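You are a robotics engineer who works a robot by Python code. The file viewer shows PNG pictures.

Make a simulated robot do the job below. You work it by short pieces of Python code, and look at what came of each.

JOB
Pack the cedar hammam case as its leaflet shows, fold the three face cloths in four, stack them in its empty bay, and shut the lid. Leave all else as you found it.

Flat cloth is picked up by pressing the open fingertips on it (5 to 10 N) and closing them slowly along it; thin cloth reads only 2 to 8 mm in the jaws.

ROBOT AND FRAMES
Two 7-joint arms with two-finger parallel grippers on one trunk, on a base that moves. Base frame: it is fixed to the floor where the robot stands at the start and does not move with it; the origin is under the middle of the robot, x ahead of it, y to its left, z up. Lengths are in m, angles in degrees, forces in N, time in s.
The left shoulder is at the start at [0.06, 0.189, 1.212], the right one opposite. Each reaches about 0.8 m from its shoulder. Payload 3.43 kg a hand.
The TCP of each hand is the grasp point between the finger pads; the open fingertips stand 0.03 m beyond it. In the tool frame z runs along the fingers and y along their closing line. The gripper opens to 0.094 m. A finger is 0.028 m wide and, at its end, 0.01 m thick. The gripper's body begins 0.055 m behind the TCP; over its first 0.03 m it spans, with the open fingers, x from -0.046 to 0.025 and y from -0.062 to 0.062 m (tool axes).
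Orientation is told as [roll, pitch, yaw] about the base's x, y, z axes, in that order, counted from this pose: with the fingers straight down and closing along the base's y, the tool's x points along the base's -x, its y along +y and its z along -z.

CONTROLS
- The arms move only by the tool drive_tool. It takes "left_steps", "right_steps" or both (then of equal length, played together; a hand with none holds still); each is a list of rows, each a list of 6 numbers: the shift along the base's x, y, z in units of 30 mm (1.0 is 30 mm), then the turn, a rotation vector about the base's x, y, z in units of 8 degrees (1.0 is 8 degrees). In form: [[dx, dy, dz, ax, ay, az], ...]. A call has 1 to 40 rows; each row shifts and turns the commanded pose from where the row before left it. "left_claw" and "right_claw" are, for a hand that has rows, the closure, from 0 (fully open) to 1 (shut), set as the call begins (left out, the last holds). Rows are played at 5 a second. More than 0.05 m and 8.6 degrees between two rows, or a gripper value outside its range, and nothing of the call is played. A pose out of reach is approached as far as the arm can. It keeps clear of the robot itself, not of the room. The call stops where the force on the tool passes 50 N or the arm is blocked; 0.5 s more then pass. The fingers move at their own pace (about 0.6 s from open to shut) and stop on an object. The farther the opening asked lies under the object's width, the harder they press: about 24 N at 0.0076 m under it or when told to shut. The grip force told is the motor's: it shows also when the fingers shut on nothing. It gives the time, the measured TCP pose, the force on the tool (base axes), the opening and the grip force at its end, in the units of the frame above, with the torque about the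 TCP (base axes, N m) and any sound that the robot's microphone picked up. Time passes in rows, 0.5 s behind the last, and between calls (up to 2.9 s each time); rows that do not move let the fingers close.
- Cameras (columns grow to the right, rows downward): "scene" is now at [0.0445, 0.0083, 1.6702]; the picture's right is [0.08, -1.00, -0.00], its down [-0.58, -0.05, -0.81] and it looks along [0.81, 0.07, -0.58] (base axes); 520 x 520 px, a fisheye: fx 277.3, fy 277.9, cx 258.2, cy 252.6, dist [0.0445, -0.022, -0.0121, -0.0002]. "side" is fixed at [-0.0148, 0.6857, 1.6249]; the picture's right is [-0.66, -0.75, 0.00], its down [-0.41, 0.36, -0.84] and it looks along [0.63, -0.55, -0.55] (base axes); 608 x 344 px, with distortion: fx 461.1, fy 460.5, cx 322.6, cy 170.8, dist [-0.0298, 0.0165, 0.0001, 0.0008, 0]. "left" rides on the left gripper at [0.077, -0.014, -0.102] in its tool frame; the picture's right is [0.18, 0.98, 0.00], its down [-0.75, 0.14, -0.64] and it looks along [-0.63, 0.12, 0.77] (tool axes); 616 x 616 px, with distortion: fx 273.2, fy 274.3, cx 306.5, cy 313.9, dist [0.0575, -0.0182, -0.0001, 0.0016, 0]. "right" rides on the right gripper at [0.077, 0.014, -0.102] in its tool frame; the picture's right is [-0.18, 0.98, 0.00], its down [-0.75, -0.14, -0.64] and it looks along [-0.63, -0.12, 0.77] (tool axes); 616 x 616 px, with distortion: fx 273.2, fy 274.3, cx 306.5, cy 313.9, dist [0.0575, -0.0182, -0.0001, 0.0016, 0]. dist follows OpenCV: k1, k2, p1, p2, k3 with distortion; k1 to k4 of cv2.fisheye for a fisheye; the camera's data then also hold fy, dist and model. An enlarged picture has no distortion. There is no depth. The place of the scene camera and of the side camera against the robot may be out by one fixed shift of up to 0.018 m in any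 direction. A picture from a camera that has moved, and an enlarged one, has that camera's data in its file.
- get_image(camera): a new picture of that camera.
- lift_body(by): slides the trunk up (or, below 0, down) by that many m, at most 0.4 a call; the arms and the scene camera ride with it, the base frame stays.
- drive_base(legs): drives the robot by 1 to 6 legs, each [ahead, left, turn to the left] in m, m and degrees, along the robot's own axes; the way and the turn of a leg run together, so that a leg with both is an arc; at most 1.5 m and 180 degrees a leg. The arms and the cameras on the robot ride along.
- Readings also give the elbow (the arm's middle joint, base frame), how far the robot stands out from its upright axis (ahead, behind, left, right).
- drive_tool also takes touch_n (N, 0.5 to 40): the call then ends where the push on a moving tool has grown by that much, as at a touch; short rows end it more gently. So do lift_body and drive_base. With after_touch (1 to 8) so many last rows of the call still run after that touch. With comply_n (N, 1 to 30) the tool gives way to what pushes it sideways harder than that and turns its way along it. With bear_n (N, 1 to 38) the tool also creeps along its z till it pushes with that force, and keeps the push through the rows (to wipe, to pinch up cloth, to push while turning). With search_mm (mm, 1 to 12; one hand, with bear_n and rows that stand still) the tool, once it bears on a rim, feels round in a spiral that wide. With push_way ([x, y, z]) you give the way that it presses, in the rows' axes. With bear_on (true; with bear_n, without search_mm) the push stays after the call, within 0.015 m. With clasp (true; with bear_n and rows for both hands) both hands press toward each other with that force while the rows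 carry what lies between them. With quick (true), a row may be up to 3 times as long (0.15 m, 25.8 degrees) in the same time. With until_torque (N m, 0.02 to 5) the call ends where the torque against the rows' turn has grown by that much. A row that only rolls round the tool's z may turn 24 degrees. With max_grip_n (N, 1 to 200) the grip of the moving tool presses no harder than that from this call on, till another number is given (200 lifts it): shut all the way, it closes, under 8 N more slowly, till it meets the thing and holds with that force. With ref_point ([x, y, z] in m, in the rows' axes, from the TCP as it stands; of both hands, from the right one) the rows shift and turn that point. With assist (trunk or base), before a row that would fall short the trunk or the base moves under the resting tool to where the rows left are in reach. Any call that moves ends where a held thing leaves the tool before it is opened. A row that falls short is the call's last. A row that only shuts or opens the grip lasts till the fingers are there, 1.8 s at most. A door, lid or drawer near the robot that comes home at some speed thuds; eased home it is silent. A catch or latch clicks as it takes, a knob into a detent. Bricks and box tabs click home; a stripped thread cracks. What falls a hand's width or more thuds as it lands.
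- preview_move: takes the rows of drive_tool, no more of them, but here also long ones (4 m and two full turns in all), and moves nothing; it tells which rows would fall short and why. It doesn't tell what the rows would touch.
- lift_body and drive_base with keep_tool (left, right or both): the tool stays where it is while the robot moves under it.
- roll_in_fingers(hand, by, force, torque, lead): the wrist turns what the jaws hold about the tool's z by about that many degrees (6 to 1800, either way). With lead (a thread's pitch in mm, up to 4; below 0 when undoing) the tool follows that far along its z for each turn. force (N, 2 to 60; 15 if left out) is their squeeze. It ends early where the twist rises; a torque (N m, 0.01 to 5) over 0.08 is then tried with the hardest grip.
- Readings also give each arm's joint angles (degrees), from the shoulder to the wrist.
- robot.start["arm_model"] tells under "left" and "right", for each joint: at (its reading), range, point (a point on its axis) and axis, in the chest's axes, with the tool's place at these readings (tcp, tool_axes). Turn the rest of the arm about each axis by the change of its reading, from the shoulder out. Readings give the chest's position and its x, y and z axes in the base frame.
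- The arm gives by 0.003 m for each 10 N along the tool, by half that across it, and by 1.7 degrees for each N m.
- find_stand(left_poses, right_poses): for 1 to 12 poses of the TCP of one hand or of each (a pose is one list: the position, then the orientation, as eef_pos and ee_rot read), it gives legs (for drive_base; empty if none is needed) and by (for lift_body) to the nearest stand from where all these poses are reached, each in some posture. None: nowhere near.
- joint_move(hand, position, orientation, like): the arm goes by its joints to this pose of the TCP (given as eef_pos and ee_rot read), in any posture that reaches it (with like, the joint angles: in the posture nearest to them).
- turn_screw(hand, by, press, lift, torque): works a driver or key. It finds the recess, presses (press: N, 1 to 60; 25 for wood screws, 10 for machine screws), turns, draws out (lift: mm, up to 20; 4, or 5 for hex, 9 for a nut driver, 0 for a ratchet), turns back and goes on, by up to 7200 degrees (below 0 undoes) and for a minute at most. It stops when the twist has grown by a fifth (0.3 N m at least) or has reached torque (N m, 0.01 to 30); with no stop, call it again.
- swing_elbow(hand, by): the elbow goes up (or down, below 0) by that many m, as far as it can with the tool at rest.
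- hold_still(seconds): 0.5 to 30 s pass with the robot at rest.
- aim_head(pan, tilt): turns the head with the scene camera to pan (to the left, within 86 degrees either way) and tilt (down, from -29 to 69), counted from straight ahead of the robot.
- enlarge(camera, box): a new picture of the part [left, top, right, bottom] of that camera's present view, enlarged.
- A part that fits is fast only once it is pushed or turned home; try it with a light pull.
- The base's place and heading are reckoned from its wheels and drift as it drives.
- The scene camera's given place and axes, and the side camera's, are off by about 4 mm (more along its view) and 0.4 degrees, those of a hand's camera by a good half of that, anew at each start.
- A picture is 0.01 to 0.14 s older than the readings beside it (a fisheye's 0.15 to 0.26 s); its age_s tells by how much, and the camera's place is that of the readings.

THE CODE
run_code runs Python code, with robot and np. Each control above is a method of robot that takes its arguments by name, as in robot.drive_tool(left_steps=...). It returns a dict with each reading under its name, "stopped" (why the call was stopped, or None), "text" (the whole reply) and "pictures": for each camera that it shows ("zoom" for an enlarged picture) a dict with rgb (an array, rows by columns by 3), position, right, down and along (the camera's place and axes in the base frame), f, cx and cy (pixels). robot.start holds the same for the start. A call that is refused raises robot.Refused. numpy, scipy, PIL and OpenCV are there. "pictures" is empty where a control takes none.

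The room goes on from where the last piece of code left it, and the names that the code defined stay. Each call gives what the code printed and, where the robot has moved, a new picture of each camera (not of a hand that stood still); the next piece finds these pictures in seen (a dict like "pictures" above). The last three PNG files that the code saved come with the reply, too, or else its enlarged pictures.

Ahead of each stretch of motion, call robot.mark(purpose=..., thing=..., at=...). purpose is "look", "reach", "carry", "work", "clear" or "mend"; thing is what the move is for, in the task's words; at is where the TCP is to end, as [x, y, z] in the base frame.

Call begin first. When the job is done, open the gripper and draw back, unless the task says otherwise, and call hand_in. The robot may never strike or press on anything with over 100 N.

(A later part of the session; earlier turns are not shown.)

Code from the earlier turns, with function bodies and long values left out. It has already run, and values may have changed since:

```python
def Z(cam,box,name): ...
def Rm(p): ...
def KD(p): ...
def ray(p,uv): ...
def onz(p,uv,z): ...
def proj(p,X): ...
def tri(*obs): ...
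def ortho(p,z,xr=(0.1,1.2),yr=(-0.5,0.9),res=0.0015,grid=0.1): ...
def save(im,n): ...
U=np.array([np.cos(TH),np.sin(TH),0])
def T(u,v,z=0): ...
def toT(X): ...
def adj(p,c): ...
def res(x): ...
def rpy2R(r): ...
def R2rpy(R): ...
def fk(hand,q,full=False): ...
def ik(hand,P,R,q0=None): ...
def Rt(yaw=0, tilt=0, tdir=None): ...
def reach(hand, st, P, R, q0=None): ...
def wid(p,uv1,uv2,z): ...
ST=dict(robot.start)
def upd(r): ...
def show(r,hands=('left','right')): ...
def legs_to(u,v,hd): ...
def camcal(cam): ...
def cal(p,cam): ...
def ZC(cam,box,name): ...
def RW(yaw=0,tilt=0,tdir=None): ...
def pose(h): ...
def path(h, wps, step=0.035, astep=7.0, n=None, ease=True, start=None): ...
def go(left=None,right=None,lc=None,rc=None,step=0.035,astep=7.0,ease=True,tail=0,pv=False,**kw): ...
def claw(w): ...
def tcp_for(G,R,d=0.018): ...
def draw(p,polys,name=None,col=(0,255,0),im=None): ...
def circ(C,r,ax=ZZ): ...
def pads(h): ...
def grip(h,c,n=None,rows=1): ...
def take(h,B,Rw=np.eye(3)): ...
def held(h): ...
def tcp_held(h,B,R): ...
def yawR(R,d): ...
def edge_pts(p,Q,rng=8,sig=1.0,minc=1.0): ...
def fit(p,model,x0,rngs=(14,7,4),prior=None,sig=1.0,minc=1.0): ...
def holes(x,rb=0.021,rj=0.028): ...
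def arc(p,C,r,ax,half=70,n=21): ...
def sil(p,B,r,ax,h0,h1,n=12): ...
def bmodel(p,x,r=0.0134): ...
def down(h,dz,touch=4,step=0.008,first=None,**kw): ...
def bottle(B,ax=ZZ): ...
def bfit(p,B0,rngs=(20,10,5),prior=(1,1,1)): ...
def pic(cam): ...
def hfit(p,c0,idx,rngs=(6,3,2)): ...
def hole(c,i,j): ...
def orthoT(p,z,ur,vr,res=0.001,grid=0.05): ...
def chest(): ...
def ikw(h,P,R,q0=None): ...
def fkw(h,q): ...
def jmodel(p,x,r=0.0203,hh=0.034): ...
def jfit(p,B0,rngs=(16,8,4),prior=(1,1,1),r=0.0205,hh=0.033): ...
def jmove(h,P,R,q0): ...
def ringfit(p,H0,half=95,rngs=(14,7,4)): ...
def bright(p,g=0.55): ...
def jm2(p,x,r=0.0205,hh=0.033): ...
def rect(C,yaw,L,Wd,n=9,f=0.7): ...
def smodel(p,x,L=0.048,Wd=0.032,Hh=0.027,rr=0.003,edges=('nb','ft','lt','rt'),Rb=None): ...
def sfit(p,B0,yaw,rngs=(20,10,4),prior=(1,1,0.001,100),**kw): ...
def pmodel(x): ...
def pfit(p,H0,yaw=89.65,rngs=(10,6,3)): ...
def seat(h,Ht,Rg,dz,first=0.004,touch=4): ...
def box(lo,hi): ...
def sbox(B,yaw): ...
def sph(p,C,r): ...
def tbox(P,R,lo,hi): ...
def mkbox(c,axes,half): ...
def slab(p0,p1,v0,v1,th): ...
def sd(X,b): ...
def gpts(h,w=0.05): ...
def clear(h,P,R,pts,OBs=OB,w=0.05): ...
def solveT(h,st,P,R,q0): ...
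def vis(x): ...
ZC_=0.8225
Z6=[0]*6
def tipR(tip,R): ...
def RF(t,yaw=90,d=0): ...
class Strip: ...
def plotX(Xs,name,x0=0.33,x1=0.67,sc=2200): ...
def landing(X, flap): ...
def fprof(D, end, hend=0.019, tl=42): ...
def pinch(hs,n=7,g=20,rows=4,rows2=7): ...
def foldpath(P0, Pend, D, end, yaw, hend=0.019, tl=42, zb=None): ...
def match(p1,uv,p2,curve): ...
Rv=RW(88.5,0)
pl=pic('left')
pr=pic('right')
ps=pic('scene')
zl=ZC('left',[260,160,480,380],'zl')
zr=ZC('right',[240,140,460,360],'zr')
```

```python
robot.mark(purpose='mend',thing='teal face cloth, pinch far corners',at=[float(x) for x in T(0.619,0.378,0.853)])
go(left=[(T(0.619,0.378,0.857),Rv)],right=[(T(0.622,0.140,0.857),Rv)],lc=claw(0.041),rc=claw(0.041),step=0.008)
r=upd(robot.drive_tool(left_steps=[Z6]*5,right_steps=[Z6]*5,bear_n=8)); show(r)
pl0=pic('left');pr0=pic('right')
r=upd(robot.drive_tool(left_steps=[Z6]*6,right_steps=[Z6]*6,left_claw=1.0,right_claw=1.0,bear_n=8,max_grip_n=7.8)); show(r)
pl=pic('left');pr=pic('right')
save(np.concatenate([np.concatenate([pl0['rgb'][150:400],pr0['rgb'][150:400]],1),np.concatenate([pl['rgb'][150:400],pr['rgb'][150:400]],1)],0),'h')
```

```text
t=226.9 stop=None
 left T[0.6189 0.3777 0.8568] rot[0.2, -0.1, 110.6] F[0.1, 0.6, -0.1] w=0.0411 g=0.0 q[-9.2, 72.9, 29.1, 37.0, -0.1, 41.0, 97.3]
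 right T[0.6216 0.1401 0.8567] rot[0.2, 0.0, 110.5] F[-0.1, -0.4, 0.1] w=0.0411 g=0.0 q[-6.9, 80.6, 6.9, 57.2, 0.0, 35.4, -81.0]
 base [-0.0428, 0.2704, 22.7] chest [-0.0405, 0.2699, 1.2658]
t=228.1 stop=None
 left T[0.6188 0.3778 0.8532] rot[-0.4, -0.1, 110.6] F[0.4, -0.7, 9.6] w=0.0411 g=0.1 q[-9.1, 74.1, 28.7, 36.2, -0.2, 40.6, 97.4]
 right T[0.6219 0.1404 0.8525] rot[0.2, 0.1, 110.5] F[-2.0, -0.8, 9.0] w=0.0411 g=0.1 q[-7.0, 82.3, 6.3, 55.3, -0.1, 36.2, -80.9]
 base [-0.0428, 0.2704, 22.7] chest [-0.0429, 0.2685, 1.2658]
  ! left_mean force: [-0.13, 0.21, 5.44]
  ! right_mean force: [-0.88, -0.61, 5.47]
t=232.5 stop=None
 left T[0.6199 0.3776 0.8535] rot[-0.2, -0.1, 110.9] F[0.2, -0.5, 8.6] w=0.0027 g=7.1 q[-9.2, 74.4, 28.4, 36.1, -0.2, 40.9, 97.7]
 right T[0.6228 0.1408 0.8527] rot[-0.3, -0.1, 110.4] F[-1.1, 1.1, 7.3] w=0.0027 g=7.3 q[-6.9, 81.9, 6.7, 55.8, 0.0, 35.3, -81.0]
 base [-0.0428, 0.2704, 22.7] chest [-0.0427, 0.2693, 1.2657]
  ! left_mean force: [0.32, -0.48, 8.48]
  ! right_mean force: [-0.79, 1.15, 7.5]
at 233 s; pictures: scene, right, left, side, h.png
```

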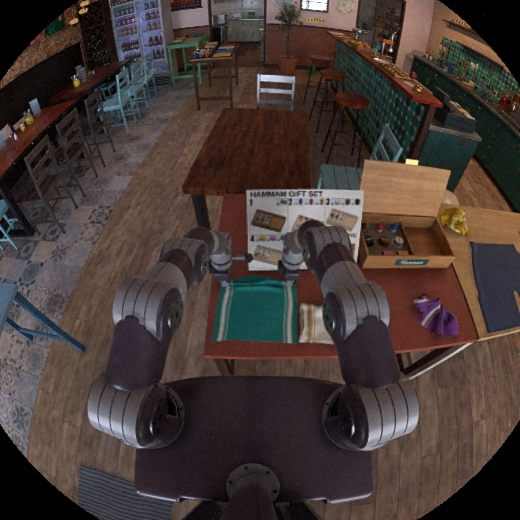

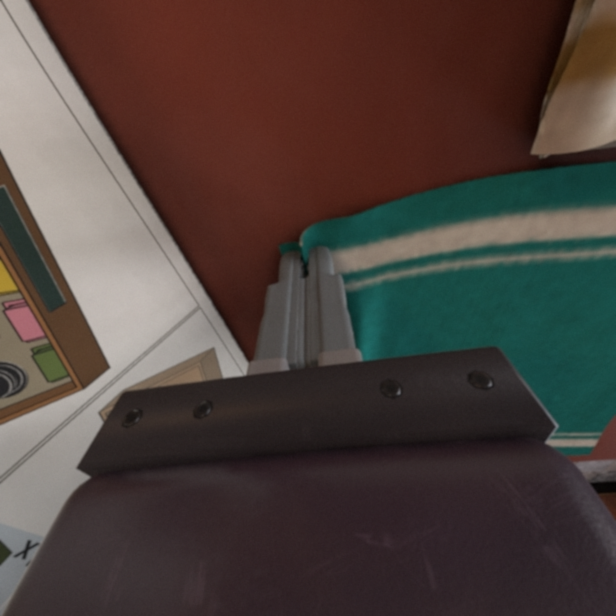

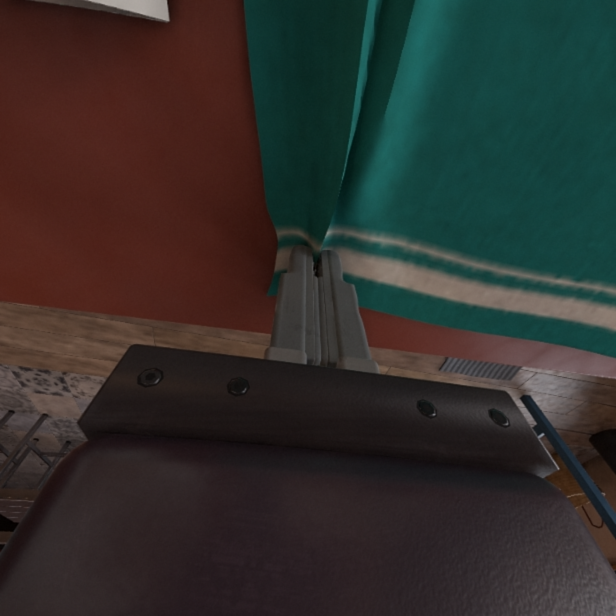

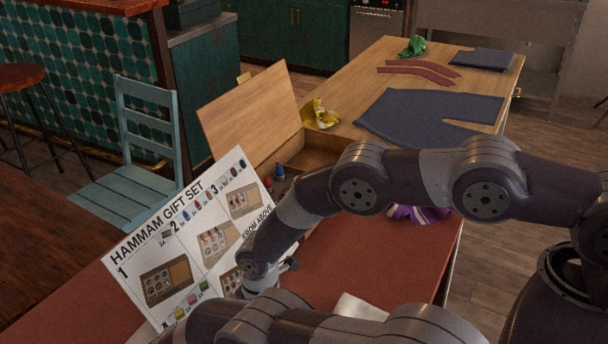

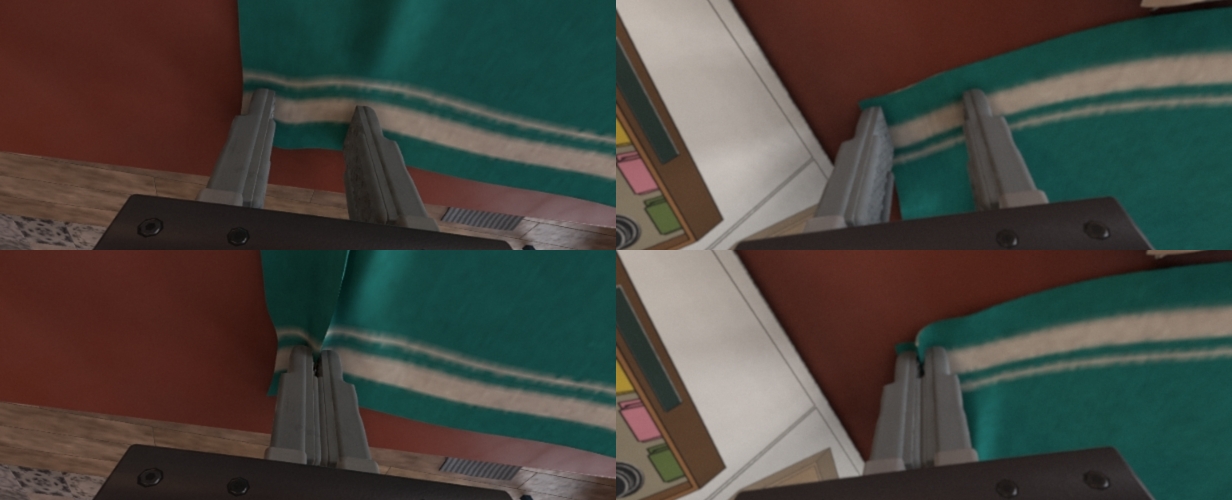

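```python
zs=ZC('scene',[195,255,335,365],'zs')
save(orthoT(zs,ZC_,(0.33,0.70),(0.05,0.48),0.0006),'o')
```

```text
at 233 s; pictures: zs.png, o.png
```

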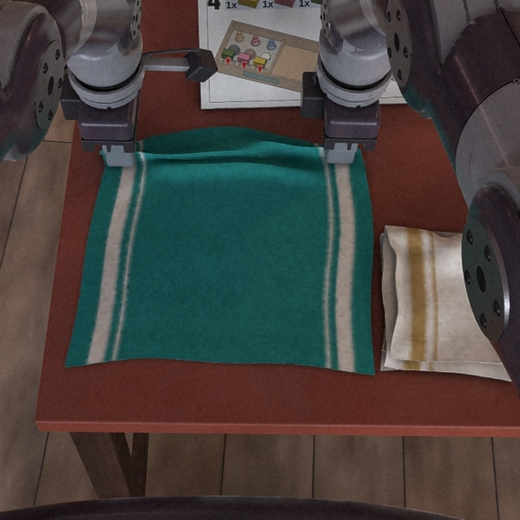

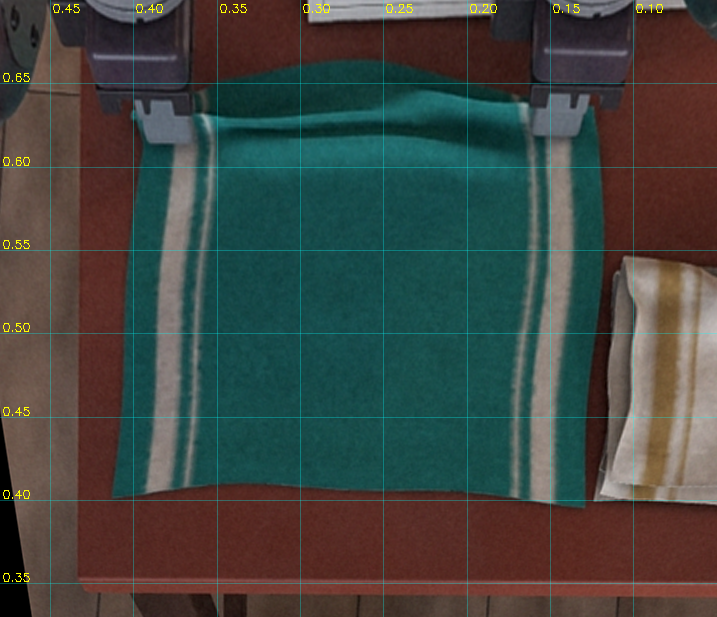

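```python
def arc1(un,v0,v1,prof,yaw=88.5,d=-1.5):
    W=[]
    for i,(x,h,t) in enumerate(prof):
        f=min(1,(i+1)/4)
        W.append(tipR(T(un+x,v0+(v1-v0)*f,ZC_+h),RW(yaw,t,d)))
    return W
prof=[(0.19,0.045,14),(0.153,0.080,29),(0.116,0.068,39),(0.083,0.040,42),(0.068,0.027,42),(0.054,0.018,42)]
WL=arc1(0.400,0.378,0.387,prof); WR=arc1(0.391,0.141,0.144,prof)
go(left=WL,right=WR,step=0.018,astep=5,pv=True)
```

```text
15 left hand would fall short: row 7, 8, 9, 10, 11, 12, 13, 14 (row 7: joint 3, 7 at its end (1 is at the shoulder); short by 0.007 m and 2.0 degrees; another posture of the arm reaches the last pose; with assist the robot looks for a place from which the rows are in reach)
at 233 s; pictures: scene, side
```

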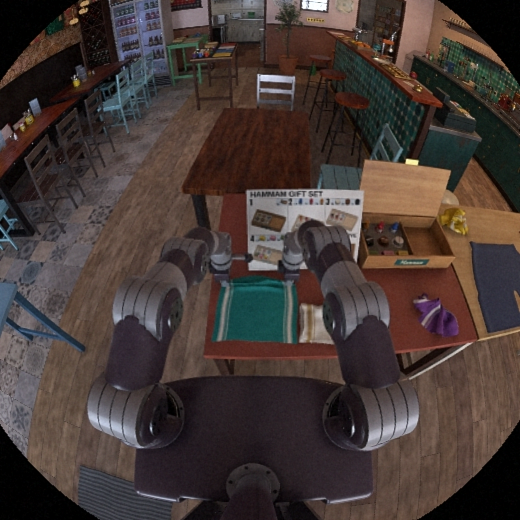

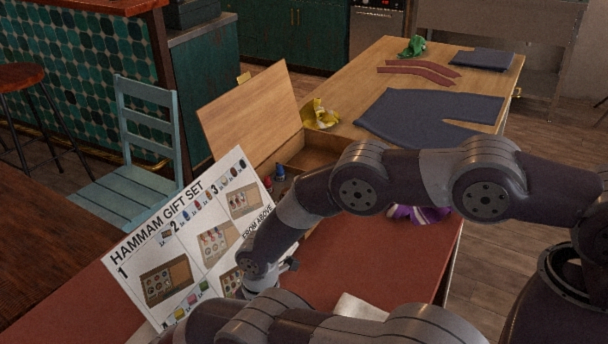

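```python
am=robot.start['arm_model']
print(am['left']['range'])
q=ST['left_joint angles']
for P,R in WL:
    q,e=ikw('left',P,R,q); print(np.round(q,1),e)
for yaw in [88.5,80,70]:
  for k in [1.0,0.8,0.6]:
    pf=[(x,h,t*k) for x,h,t in prof]
    print(yaw,k,end=' ')
    go(left=arc1(0.400,0.378,0.387,pf,yaw=yaw),step=0.018,astep=5,pv=True)
```

```text
[[-129.0, 129.0], [-18.0, 155.0], [-26.0, 95.0], [2.0, 147.0], [-164.0, 164.0], [-115.0, 55.0], [-172.0, 172.0]]
[-10.4  46.2  50.8  56.6  -9.4  12.8 107.4] 0.0004588938639821386
[-12.6  31.8  57.7  79.9  16.4 -18.7  83.9] 0.0005711387166042074
[-15.3  30.1  68.8  83.   12.9 -40.8  90.7] 0.00014250910408316966
[-17.5  35.1  74.7  80.4  13.3 -51.8  93.5] 7.223267883307045e-05
[-18.8  37.6  76.3  79.   13.8 -54.5  94.6] 2.3096020183066407e-05
[-20.1  39.4  77.8  78.1  14.5 -56.8  95.7] 1.9953790263476176e-05
88.5 1.0 15 left hand would fall short: row 7, 8, 9, 10, 11, 12, 13, 14 (row 7: joint 3, 7 at its end (1 is at the shoulder); short by 0.007 m and 2.0 degrees; another posture of the arm reaches the last pose; with assist the robot looks for a place from which the rows are in reach)
88.5 0.8 15 left hand would fall short: row 8, 9, 10, 11, 12, 13, 14 (row 8: joint 3, 7 at its end (1 is at the shoulder); short by 0.006 m and 1.0 degrees; another posture of the arm reaches the last pose; with assist the robot looks for a place from which the rows are in reach)
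88.5 0.6 14 left hand would fall short: row 9, 10, 11, 12, 13 (row 9: joint 3, 7 at its end (1 is at the shoulder); short by 0.007 m and 1.0 degrees; another posture of the arm reaches the last pose; with assist the robot looks for a place from which the rows are in reach)
80 1.0 15 left hand would fall short: row 7, 8, 9, 10, 11, 12, 13, 14 (row 7: joint 3 at its end (1 is at the shoulder); short by 0.006 m and 2.0 degrees; another posture of the arm reaches the last pose; with assist the robot looks for a place from which the rows are in reach)
80 0.8 15 left hand would fall short: row 8, 9, 10, 11, 12, 13, 14 (row 8: joint 3 at its end (1 is at the shoulder); short by 0.006 m and 1.0 degrees; another posture of the arm reaches the last pose; with assist the robot looks for a place from which the rows are in reach)
80 0.6 14 left hand would fall short: row 9, 10, 11, 12, 13 (row 9: joint 3, 7 at its end (1 is at the shoulder); short by 0.006 m and 1.0 degrees; another posture of the arm reaches the last pose; with assist the robot looks for a place from which the rows are in reach)
70 1.0 16 left hand would fall short: row 8, 9, 10, 11, 12, 13, 14, 15 (row 8: joint 3 at its end (1 is at the shoulder); short by 0.007 m and 2.0 degrees; another posture of the arm reaches the last pose; with assist the robot looks for a place from which the rows are in reach)
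70 0.8 16 left hand would fall short: row 9, 10, 11, 12, 13, 14, 15 (row 9: joint 3 at its end (1 is at the shoulder); short by 0.005 m and 1.0 degrees; another posture of the arm reaches the last pose; with assist the robot looks for a place from which the rows are in reach)
70 0.6 15 left hand would fall short: row 10, 11, 12, 13, 14 (row 10: joint 3 at its end (1 is at the shoulder); short by 0.007 m and 1.0 degrees; another posture of the arm reaches the last pose; with assist the robot looks for a place from which the rows are in reach)
at 233 s; pictures: scene, side
```

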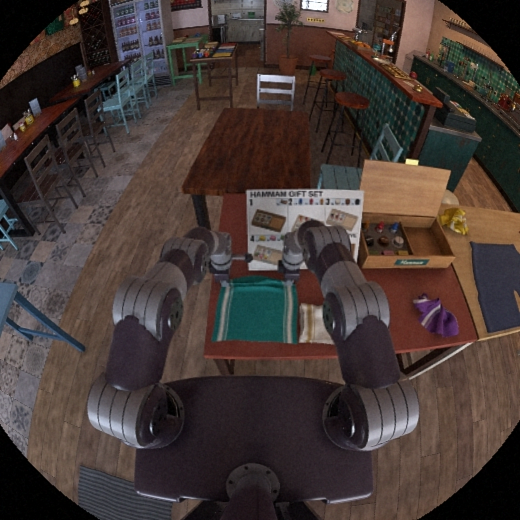

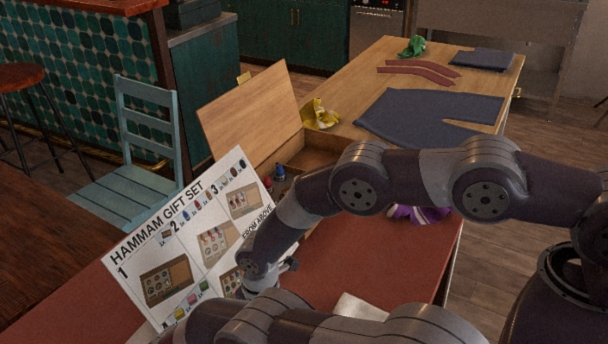

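```python
print(toT(ST['left_elbow']),toT(ST['right_elbow']))
for h in ['left','right']:
    P,R,pts=fkw(h,ST[h+'_joint angles']); print(h); print(np.round([toT(p) for p in pts],3))
P,R=pose('left')
for j3 in [28,15,5,-5,-15]:
    q,e=ikw('left',P,R,[-9,74+(28-j3)*0.3,j3,36+(28-j3)*0.7,0,40,97]); _,_,pts=fkw('left',q); print(np.round(q,1),round(e,4),np.round([toT(p)[2] for p in pts],3))
for P,R in WL[:3]:
    q,e=ikw('left',P,R,[-9,60,10,90,0,0,97]); print(np.round(q,1),e)
```

```text
[0.416  0.4081 1.24  ] [0.4365 0.1167 1.258 ]
left
[[0.12  0.455 1.166]
 [0.12  0.455 1.266]
 [0.271 0.431 1.309]
 [0.417 0.409 1.24 ]
 [0.499 0.396 1.197]
 [0.618 0.377 1.058]
 [0.618 0.377 0.988]]
right
[[0.122 0.077 1.166]
 [0.122 0.077 1.266]
 [0.278 0.097 1.288]
 [0.437 0.117 1.258]
 [0.514 0.127 1.207]
 [0.621 0.14  1.058]
 [0.621 0.14  0.988]]
[-9.2 74.9 27.8 36.  -0.2 41.1 97.7] 0.0 [1.166 1.266 1.307 1.239 1.197 1.058 0.988]
[-9.2 78.3 16.9 46.6 -0.2 38.1 97.7] 0.0 [1.166 1.266 1.298 1.249 1.203 1.058 0.988]
[-9.2 81.9  7.4 54.1 -0.2 36.3 97.7] 0.0 [1.166 1.266 1.288 1.255 1.206 1.058 0.988]
[-9.2 86.3 -2.5 60.7 -0.2 35.3 97.7] 0.0 [1.166 1.266 1.276 1.259 1.208 1.058 0.988]
[ -9.2  91.3 -12.7  66.3  -0.2  34.9  97.7] 0.0 [1.166 1.266 1.262 1.26  1.209 1.058 0.988]
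[-10.4  57.7  24.3  78.4 -19.9   6.1 118. ] 0.001420081501304566
[-12.6  52.4  19.9 106.8  11.1 -28.1  89.6] 0.0002149774965070174
[-15.3  53.1  30.6 110.2  10.6 -52.7  94. ] 0.0003070771617515853
at 233 s; pictures: none, as the robot has not moved
```

```python
robot.mark(purpose='work',thing='teal face cloth, first fold',at=[float(x) for x in WL[-1][0]])
r=upd(robot.swing_elbow(hand='left',by=0.018)); show(r); print(r['text'][:300])
go(left=WL,right=WR,step=0.018,astep=5,pv=True)
```

```text
t=233.4 stop=None
 left T[0.6198 0.3779 0.8535] rot[-0.2, 0.0, 110.9] F[1.8, -1.5, 5.4] w=0.0027 g=7.0 q[-9.1, 78.1, 15.4, 49.0, 0.0, 37.3, 97.4]
 right T[0.6229 0.1408 0.8526] rot[-0.3, -0.1, 110.4] F[-2.4, 1.0, 10.8] w=0.0027 g=7.8 q[-6.9, 81.5, 6.7, 56.0, 0.1, 35.4, -81.0]
 base [-0.0428, 0.2704, 22.7] chest [-0.0423, 0.2692, 1.2641]
clock: 233.4
left_eef_pos: [0.4311, 0.5841, 0.8535]
left_ee_rot: [-0.2, 0.0, 110.9]
left_force: [1.8, -1.5, 5.4]
left_torque: [0.02, 0.01, 0.0]
left_grip_width: 0.0027
left_gripper_force: 7.0
left_joint angles: [-9.1, 78.1, 15.4, 49.0, 0.0, 37.3, 97.4]
left_elbow: [0.242, 0.5377, 1.253]
right_eef_po
15 left hand would fall short: row 7, 8, 9, 10, 11, 12, 13, 14 (row 7: joint 3, 7 at its end (1 is at the shoulder); short by 0.007 m and 2.0 degrees; another posture of the arm reaches the last pose; with assist the robot looks for a place from which the rows are in reach)
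at 233 s; pictures: scene, side
```

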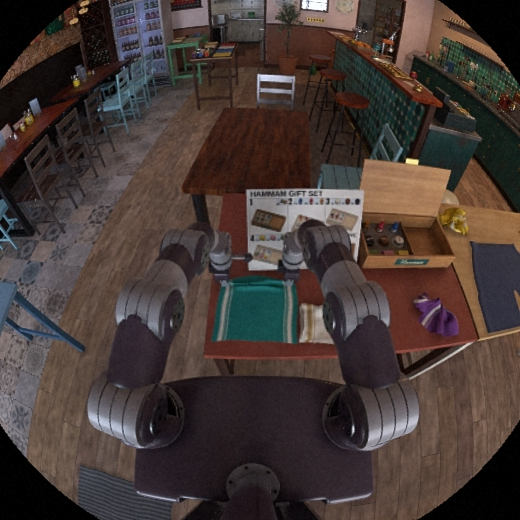

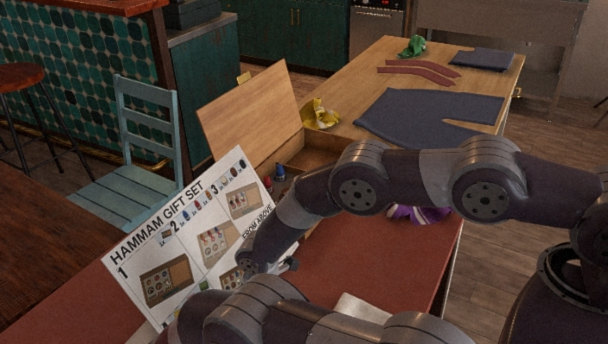

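```python
def az(h,P):
    c,A=chest(); s=c+A@np.array([0.06,0.189 if h=='left' else -0.189,0]); d=toT(P)-toT(s); return np.degrees(np.arctan2(d[1],d[0]))
def arc2(h,un,v0,v1,prof,yaw=88.5,d=-1.5,bl=(1,1,1,0.7,0.5,0.4)):
    W=[]
    for i,(x,hh,t) in enumerate(prof):
        f=min(1,(i+1)/4); tip=T(un+x,v0+(v1-v0)*f,ZC_+hh); a=az(h,tip)
        W.append(tipR(tip,RW(yaw,t,d+(a-d)*bl[i])))
    return W
WL=arc2('left',0.400,0.378,0.387,prof); WR=arc2('right',0.391,0.141,0.144,prof)
for h,W in (('left',WL),('right',WR)):
    q=ST[h+'_joint angles']
    for P,R in W:
        q,e=ikw(h,P,R,q); print(np.round(q,1),round(e,4))
go(left=WL,right=WR,step=0.018,astep=5,pv=True)
```

```text
[-9.3 54.4 30.6 74.2  0.   6.8 97.5] 0.0003
[ -9.8  39.2  43.3  91.6  -0.  -23.1  98. ] 0.0002
[-10.3  38.9  53.8  95.2  -0.1 -46.9  98.5] 0.0001
[-12.9  44.3  59.6  92.8   3.6 -58.7  97.9] 0.0001
[-15.1  46.9  61.2  91.5   6.4 -61.5  98. ] 0.0
[-16.8  48.7  62.7  90.7   8.2 -63.8  98.6] 0.0
[ -7.7  58.   20.8  85.    0.4   2.2 -80.9] 0.0003
[ -8.5  45.   32.1 102.2  -0.1 -28.4 -79.6] 0.0002
[ -9.4  46.1  42.3 105.6  -0.1 -53.1 -78.7] 0.0001
[-13.3  52.1  48.  102.9   4.8 -65.  -78.5] 0.0001
[-16.3  54.9  49.6 101.5   8.5 -67.6 -78. ] 0.0
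[-18.6  56.9  51.  100.6  10.7 -69.8 -77.1] 0.0
15 every row is in reach
at 233 s; pictures: scene, side
```

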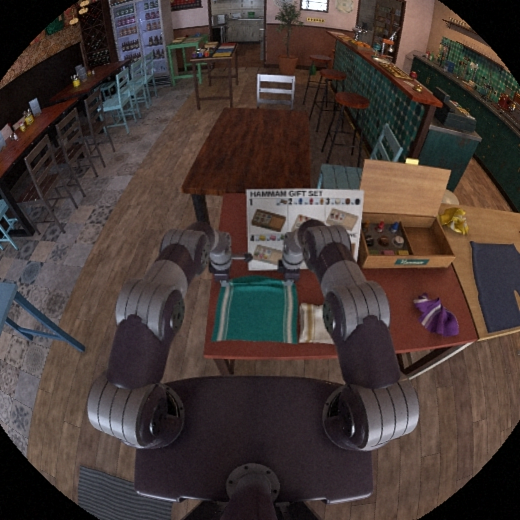

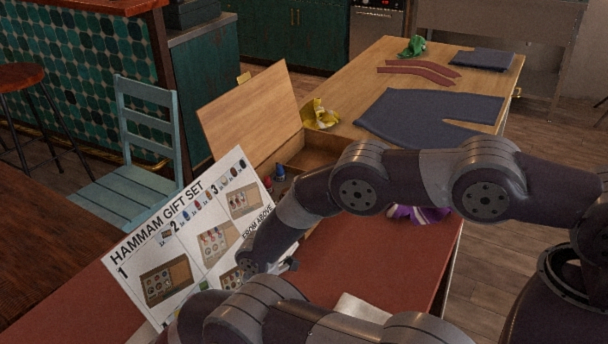

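```python
robot.mark(purpose='work',thing='teal face cloth, first fold',at=[float(x) for x in WL[-1][0]])
go(left=WL[:5],right=WR[:5],step=0.016,astep=4.5,lc=1.0,rc=1.0,max_grip_n=12)
pl=pic('left');pr=pic('right')
save(np.concatenate([pl['rgb'],pr['rgb']],1),'h')
zs=ZC('scene',[195,265,335,375],'zs')
save(orthoT(zs,ZC_,(0.33,0.70),(0.05,0.48),0.0006),'o')
```

```text
t=237.0 stop=None
 left T[0.4463 0.3883 0.8698] rot[-41.9, 3.7, 109.0] F[2.2, -6.6, 0.8] w=0.0024 g=12.4 q[-14.9, 43.6, 67.6, 86.5, 5.6, -59.9, 98.0]
 right T[0.4382 0.1437 0.8689] rot[-41.9, -4.5, 112.9] F[-3.0, 6.5, -0.2] w=0.0027 g=12.9 q[-16.2, 55.1, 50.6, 100.3, 7.8, -67.9, -78.1]
 base [-0.0428, 0.2704, 22.7] chest [-0.0422, 0.2693, 1.2654]
at 237 s; pictures: scene, right, left, side, h.png, zs.png, o.png
```

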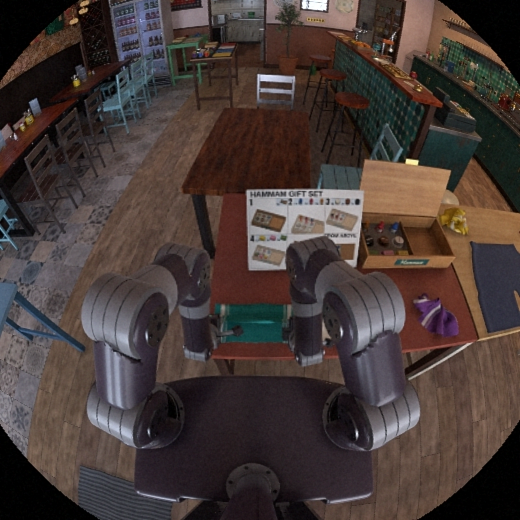

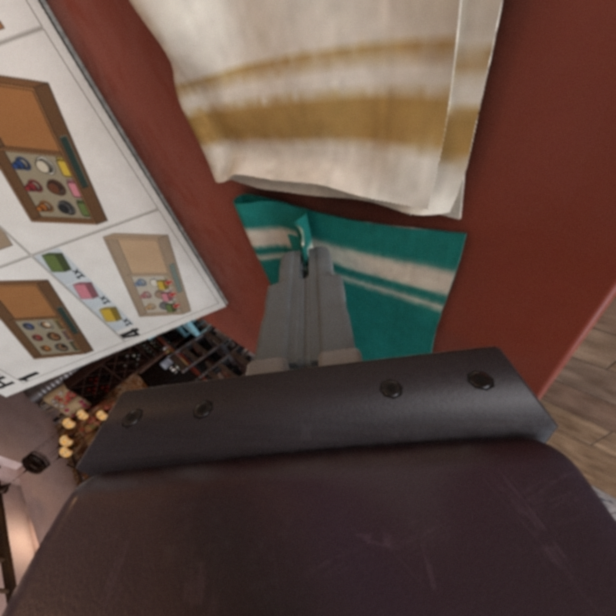

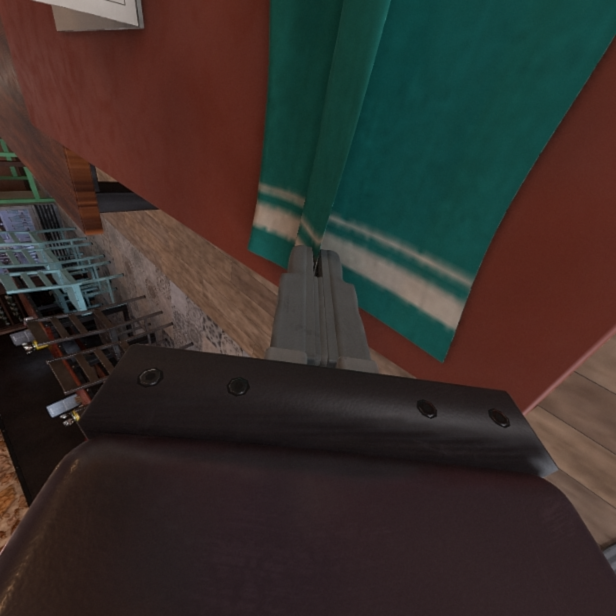

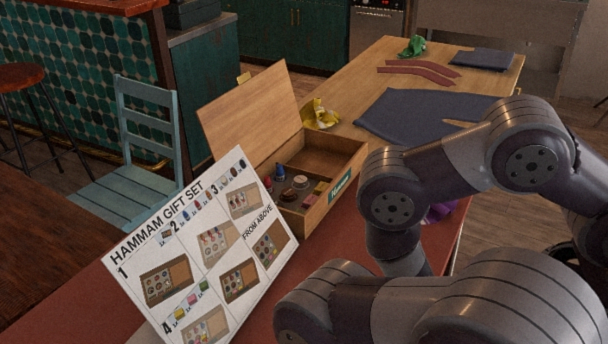

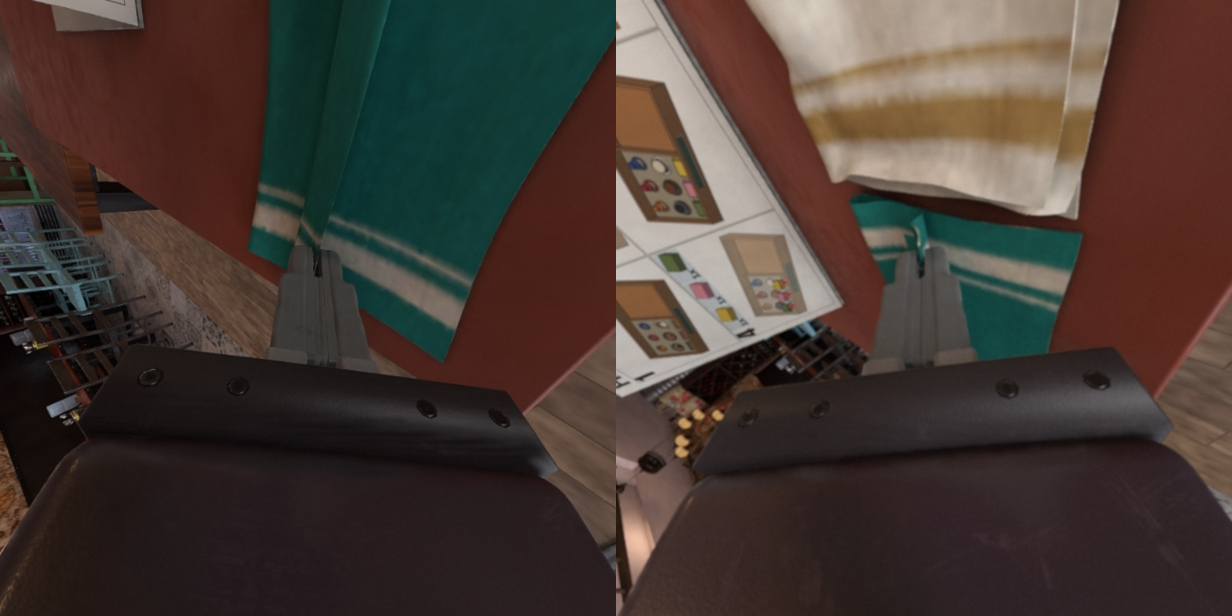

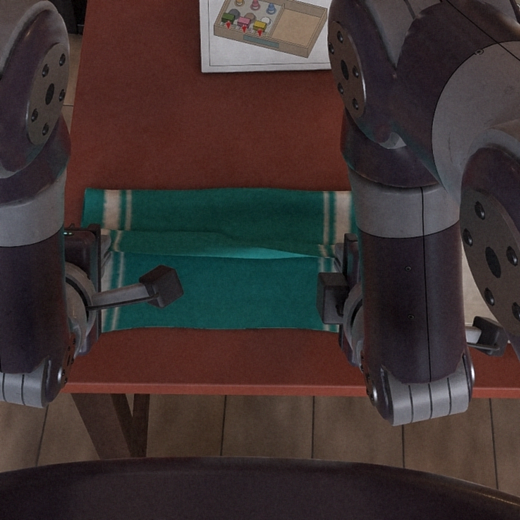

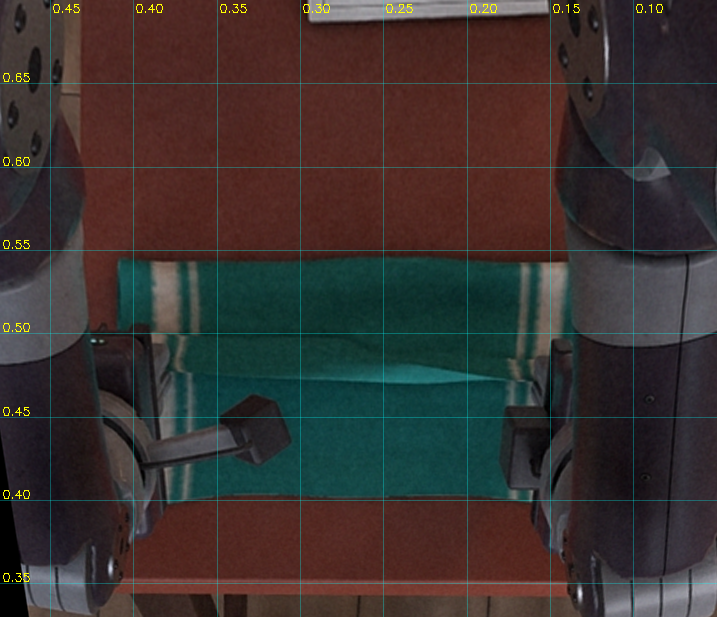

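```python
RL=WL[-1][1]; RR=WR[-1][1]
EL=tipR(T(0.398+0.055,0.385,ZC_+0.018),RL); ER=tipR(T(0.390+0.056,0.148,ZC_+0.018),RR)
go(left=[EL],right=[ER],step=0.008)
robot.mark(purpose='clear',thing='teal face cloth',at=[float(x) for x in EL[0]-0.04*RL[:,2]])
r=upd(robot.drive_tool(left_steps=[Z6]*2,right_steps=[Z6]*2,left_claw=claw(0.02),right_claw=claw(0.02))); show(r)
pl=pic('left');pr=pic('right')
save(np.concatenate([pl['rgb'],pr['rgb']],1),'h')
zs=ZC('scene',[195,265,335,375],'zs')
```

```text
t=238.1 stop=None
 left T[0.4325 0.3868 0.8628] rot[-42.0, 2.2, 110.0] F[1.0, -4.0, 0.6] w=0.0024 g=12.4 q[-18.2, 45.2, 68.8, 86.0, 10.0, -61.8, 98.4]
 right T[0.4255 0.1457 0.8624] rot[-41.6, -3.5, 112.0] F[-1.9, 3.9, 0.0] w=0.0027 g=11.6 q[-19.6, 56.5, 51.6, 99.8, 11.5, -68.9, -76.7]
 base [-0.0428, 0.2704, 22.7] chest [-0.0422, 0.2691, 1.2654]
t=239.7 stop=None
 left T[0.4322 0.3862 0.8643] rot[-42.0, 2.3, 109.9] F[-0.4, 0.0, 0.6] w=0.0194 g=0.0 q[-18.3, 44.8, 68.8, 86.3, 9.9, -61.8, 98.5]
 right T[0.4252 0.1467 0.8636] rot[-41.6, -3.7, 112.3] F[-0.4, -0.2, -0.5] w=0.0197 g=0.1 q[-19.5, 56.2, 51.7, 100.1, 11.1, -69.0, -76.7]
 base [-0.0428, 0.2704, 22.7] chest [-0.0423, 0.2692, 1.2654]
  ! left_mean force: [-0.18, -0.26, 0.6]
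  ! right_mean force: [-0.6, 0.21, -0.61]
at 240 s; pictures: scene, right, left, side, h.png, zs.png
```

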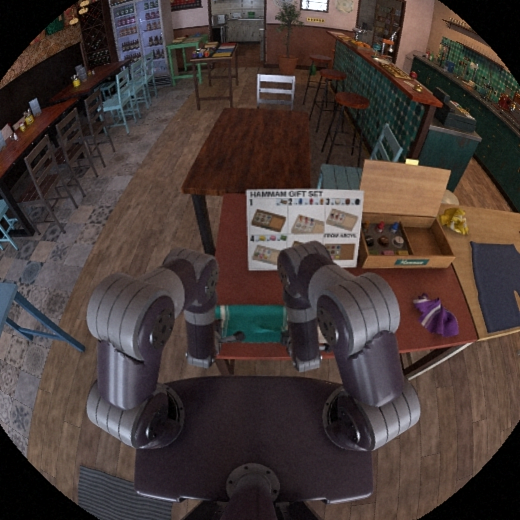

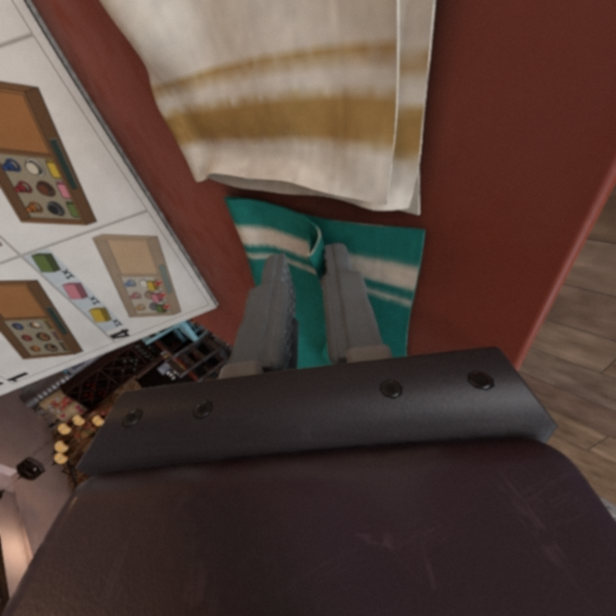

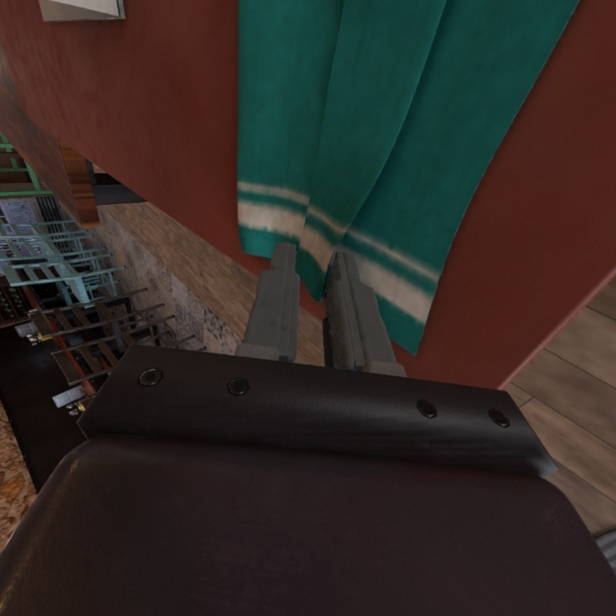

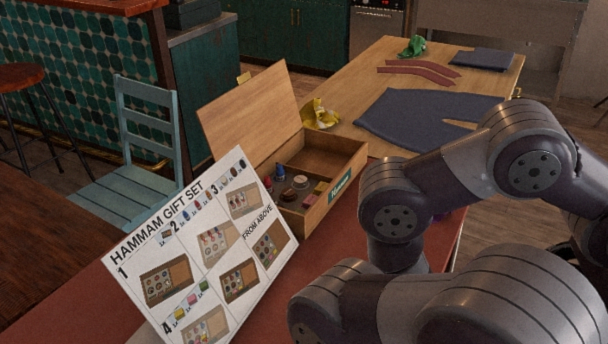

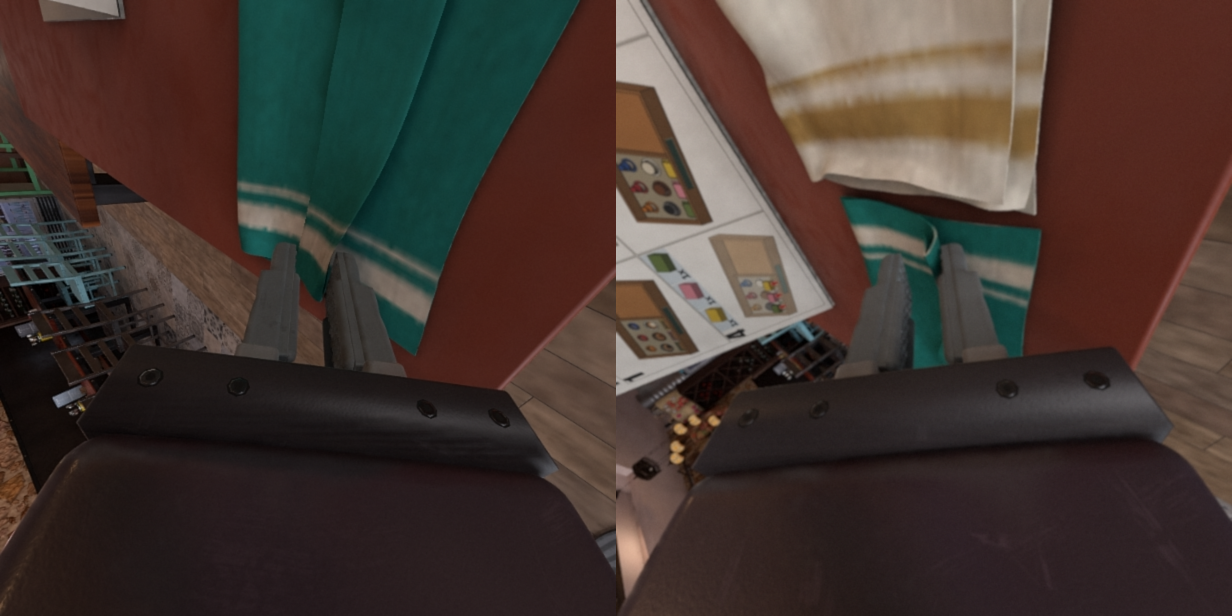

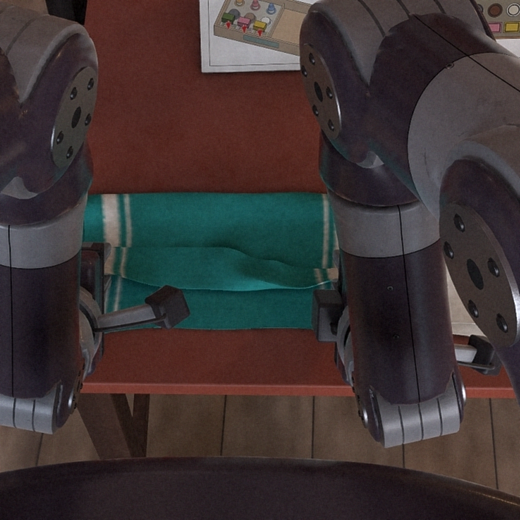

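```python
zl=ZC('left',[220,160,420,360],'zl'); zr=ZC('right',[215,170,395,350],'zr')
save(orthoT(zs,ZC_,(0.33,0.60),(0.05,0.48),0.0005),'o')
```

```text
at 240 s; pictures: zl.png, zr.png, o.png
```

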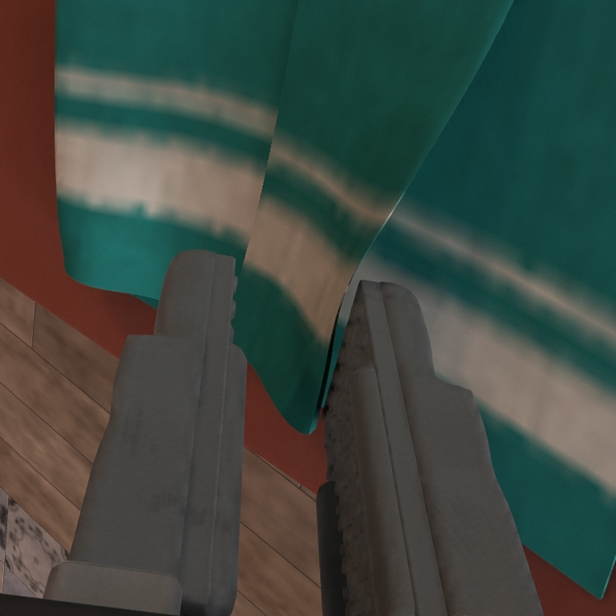

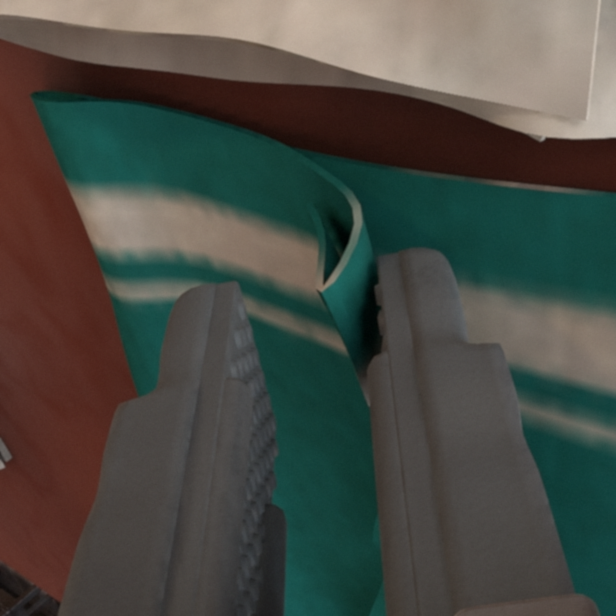

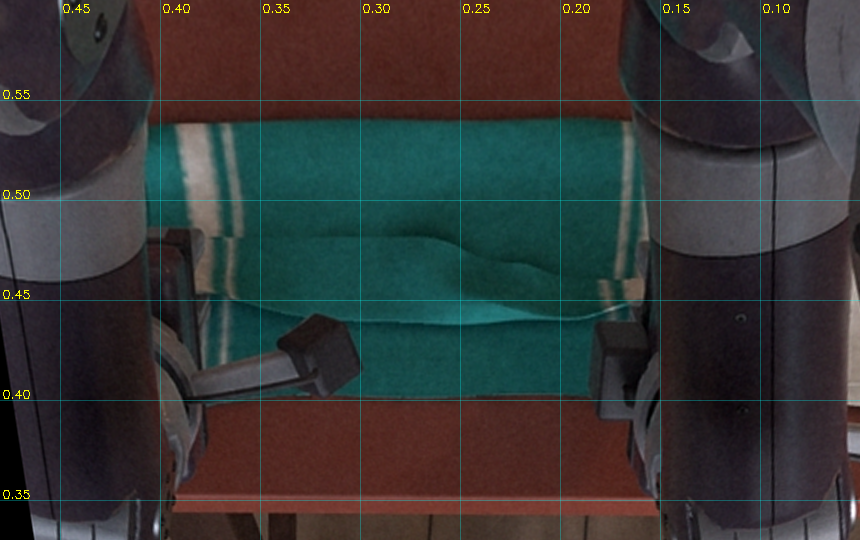

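```python
def RA(h,tip,t,yaw=88.5): return tipR(tip,RW(yaw,t,az(h,tip)))
PL,RL=pose('left'); PR,RR=pose('right')
WL=[(PL-0.022*RL[:,2]-0.006*U,RL),RA('left',T(0.44,0.385,ZC_+0.052),28),RA('left',T(0.475,0.385,ZC_+0.055),0)]
WR=[(PR-0.022*RR[:,2]-0.006*U,RR),RA('right',T(0.435,0.147,ZC_+0.052),28),RA('right',T(0.465,0.147,ZC_+0.055),0)]
go(left=WL,right=WR,step=0.02,astep=6,pv=True)
robot.mark(purpose='clear',thing='teal face cloth',at=[float(x) for x in WL[-1][0]])
go(left=WL,right=WR,step=0.02,astep=6)
zl=ZC('left',[180,130,460,410],'zl'); zr=ZC('right',[180,110,460,390],'zr')
zs=ZC('scene',[195,265,335,375],'zs')
```

```text
10 right hand would fall short: row 10 (row 10: the arm can't take that pose from this posture; short by 0.004 m and 2.0 degrees; another posture of the arm reaches the last pose; with assist the robot looks for a place from which the rows are in reach)
t=242.2 stop=None
 left T[0.4764 0.3863 0.9051] rot[0.1, -0.3, 110.7] F[0.5, -0.2, 0.3] w=0.0194 g=0.1 q[-11.4, 42.8, 39.9, 84.9, -1.2, 12.4, 100.7]
 right T[0.4622 0.1443 0.9054] rot[-2.0, 0.1, 110.5] F[-0.6, -0.4, -0.1] w=0.0197 g=0.1 q[-11.3, 63.5, -1.7, 117.2, 28.0, -1.2, -104.7]
 base [-0.0428, 0.2704, 22.7] chest [-0.0416, 0.2696, 1.2657]
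  ! right hand out of reach, approached as far as the arm can: row 10 (row 10: the arm can't take that pose from this posture; short by 0.004 m and 2.0 degrees)
at 242 s; pictures: scene, right, left, side, zl.png, zr.png, zs.png
```

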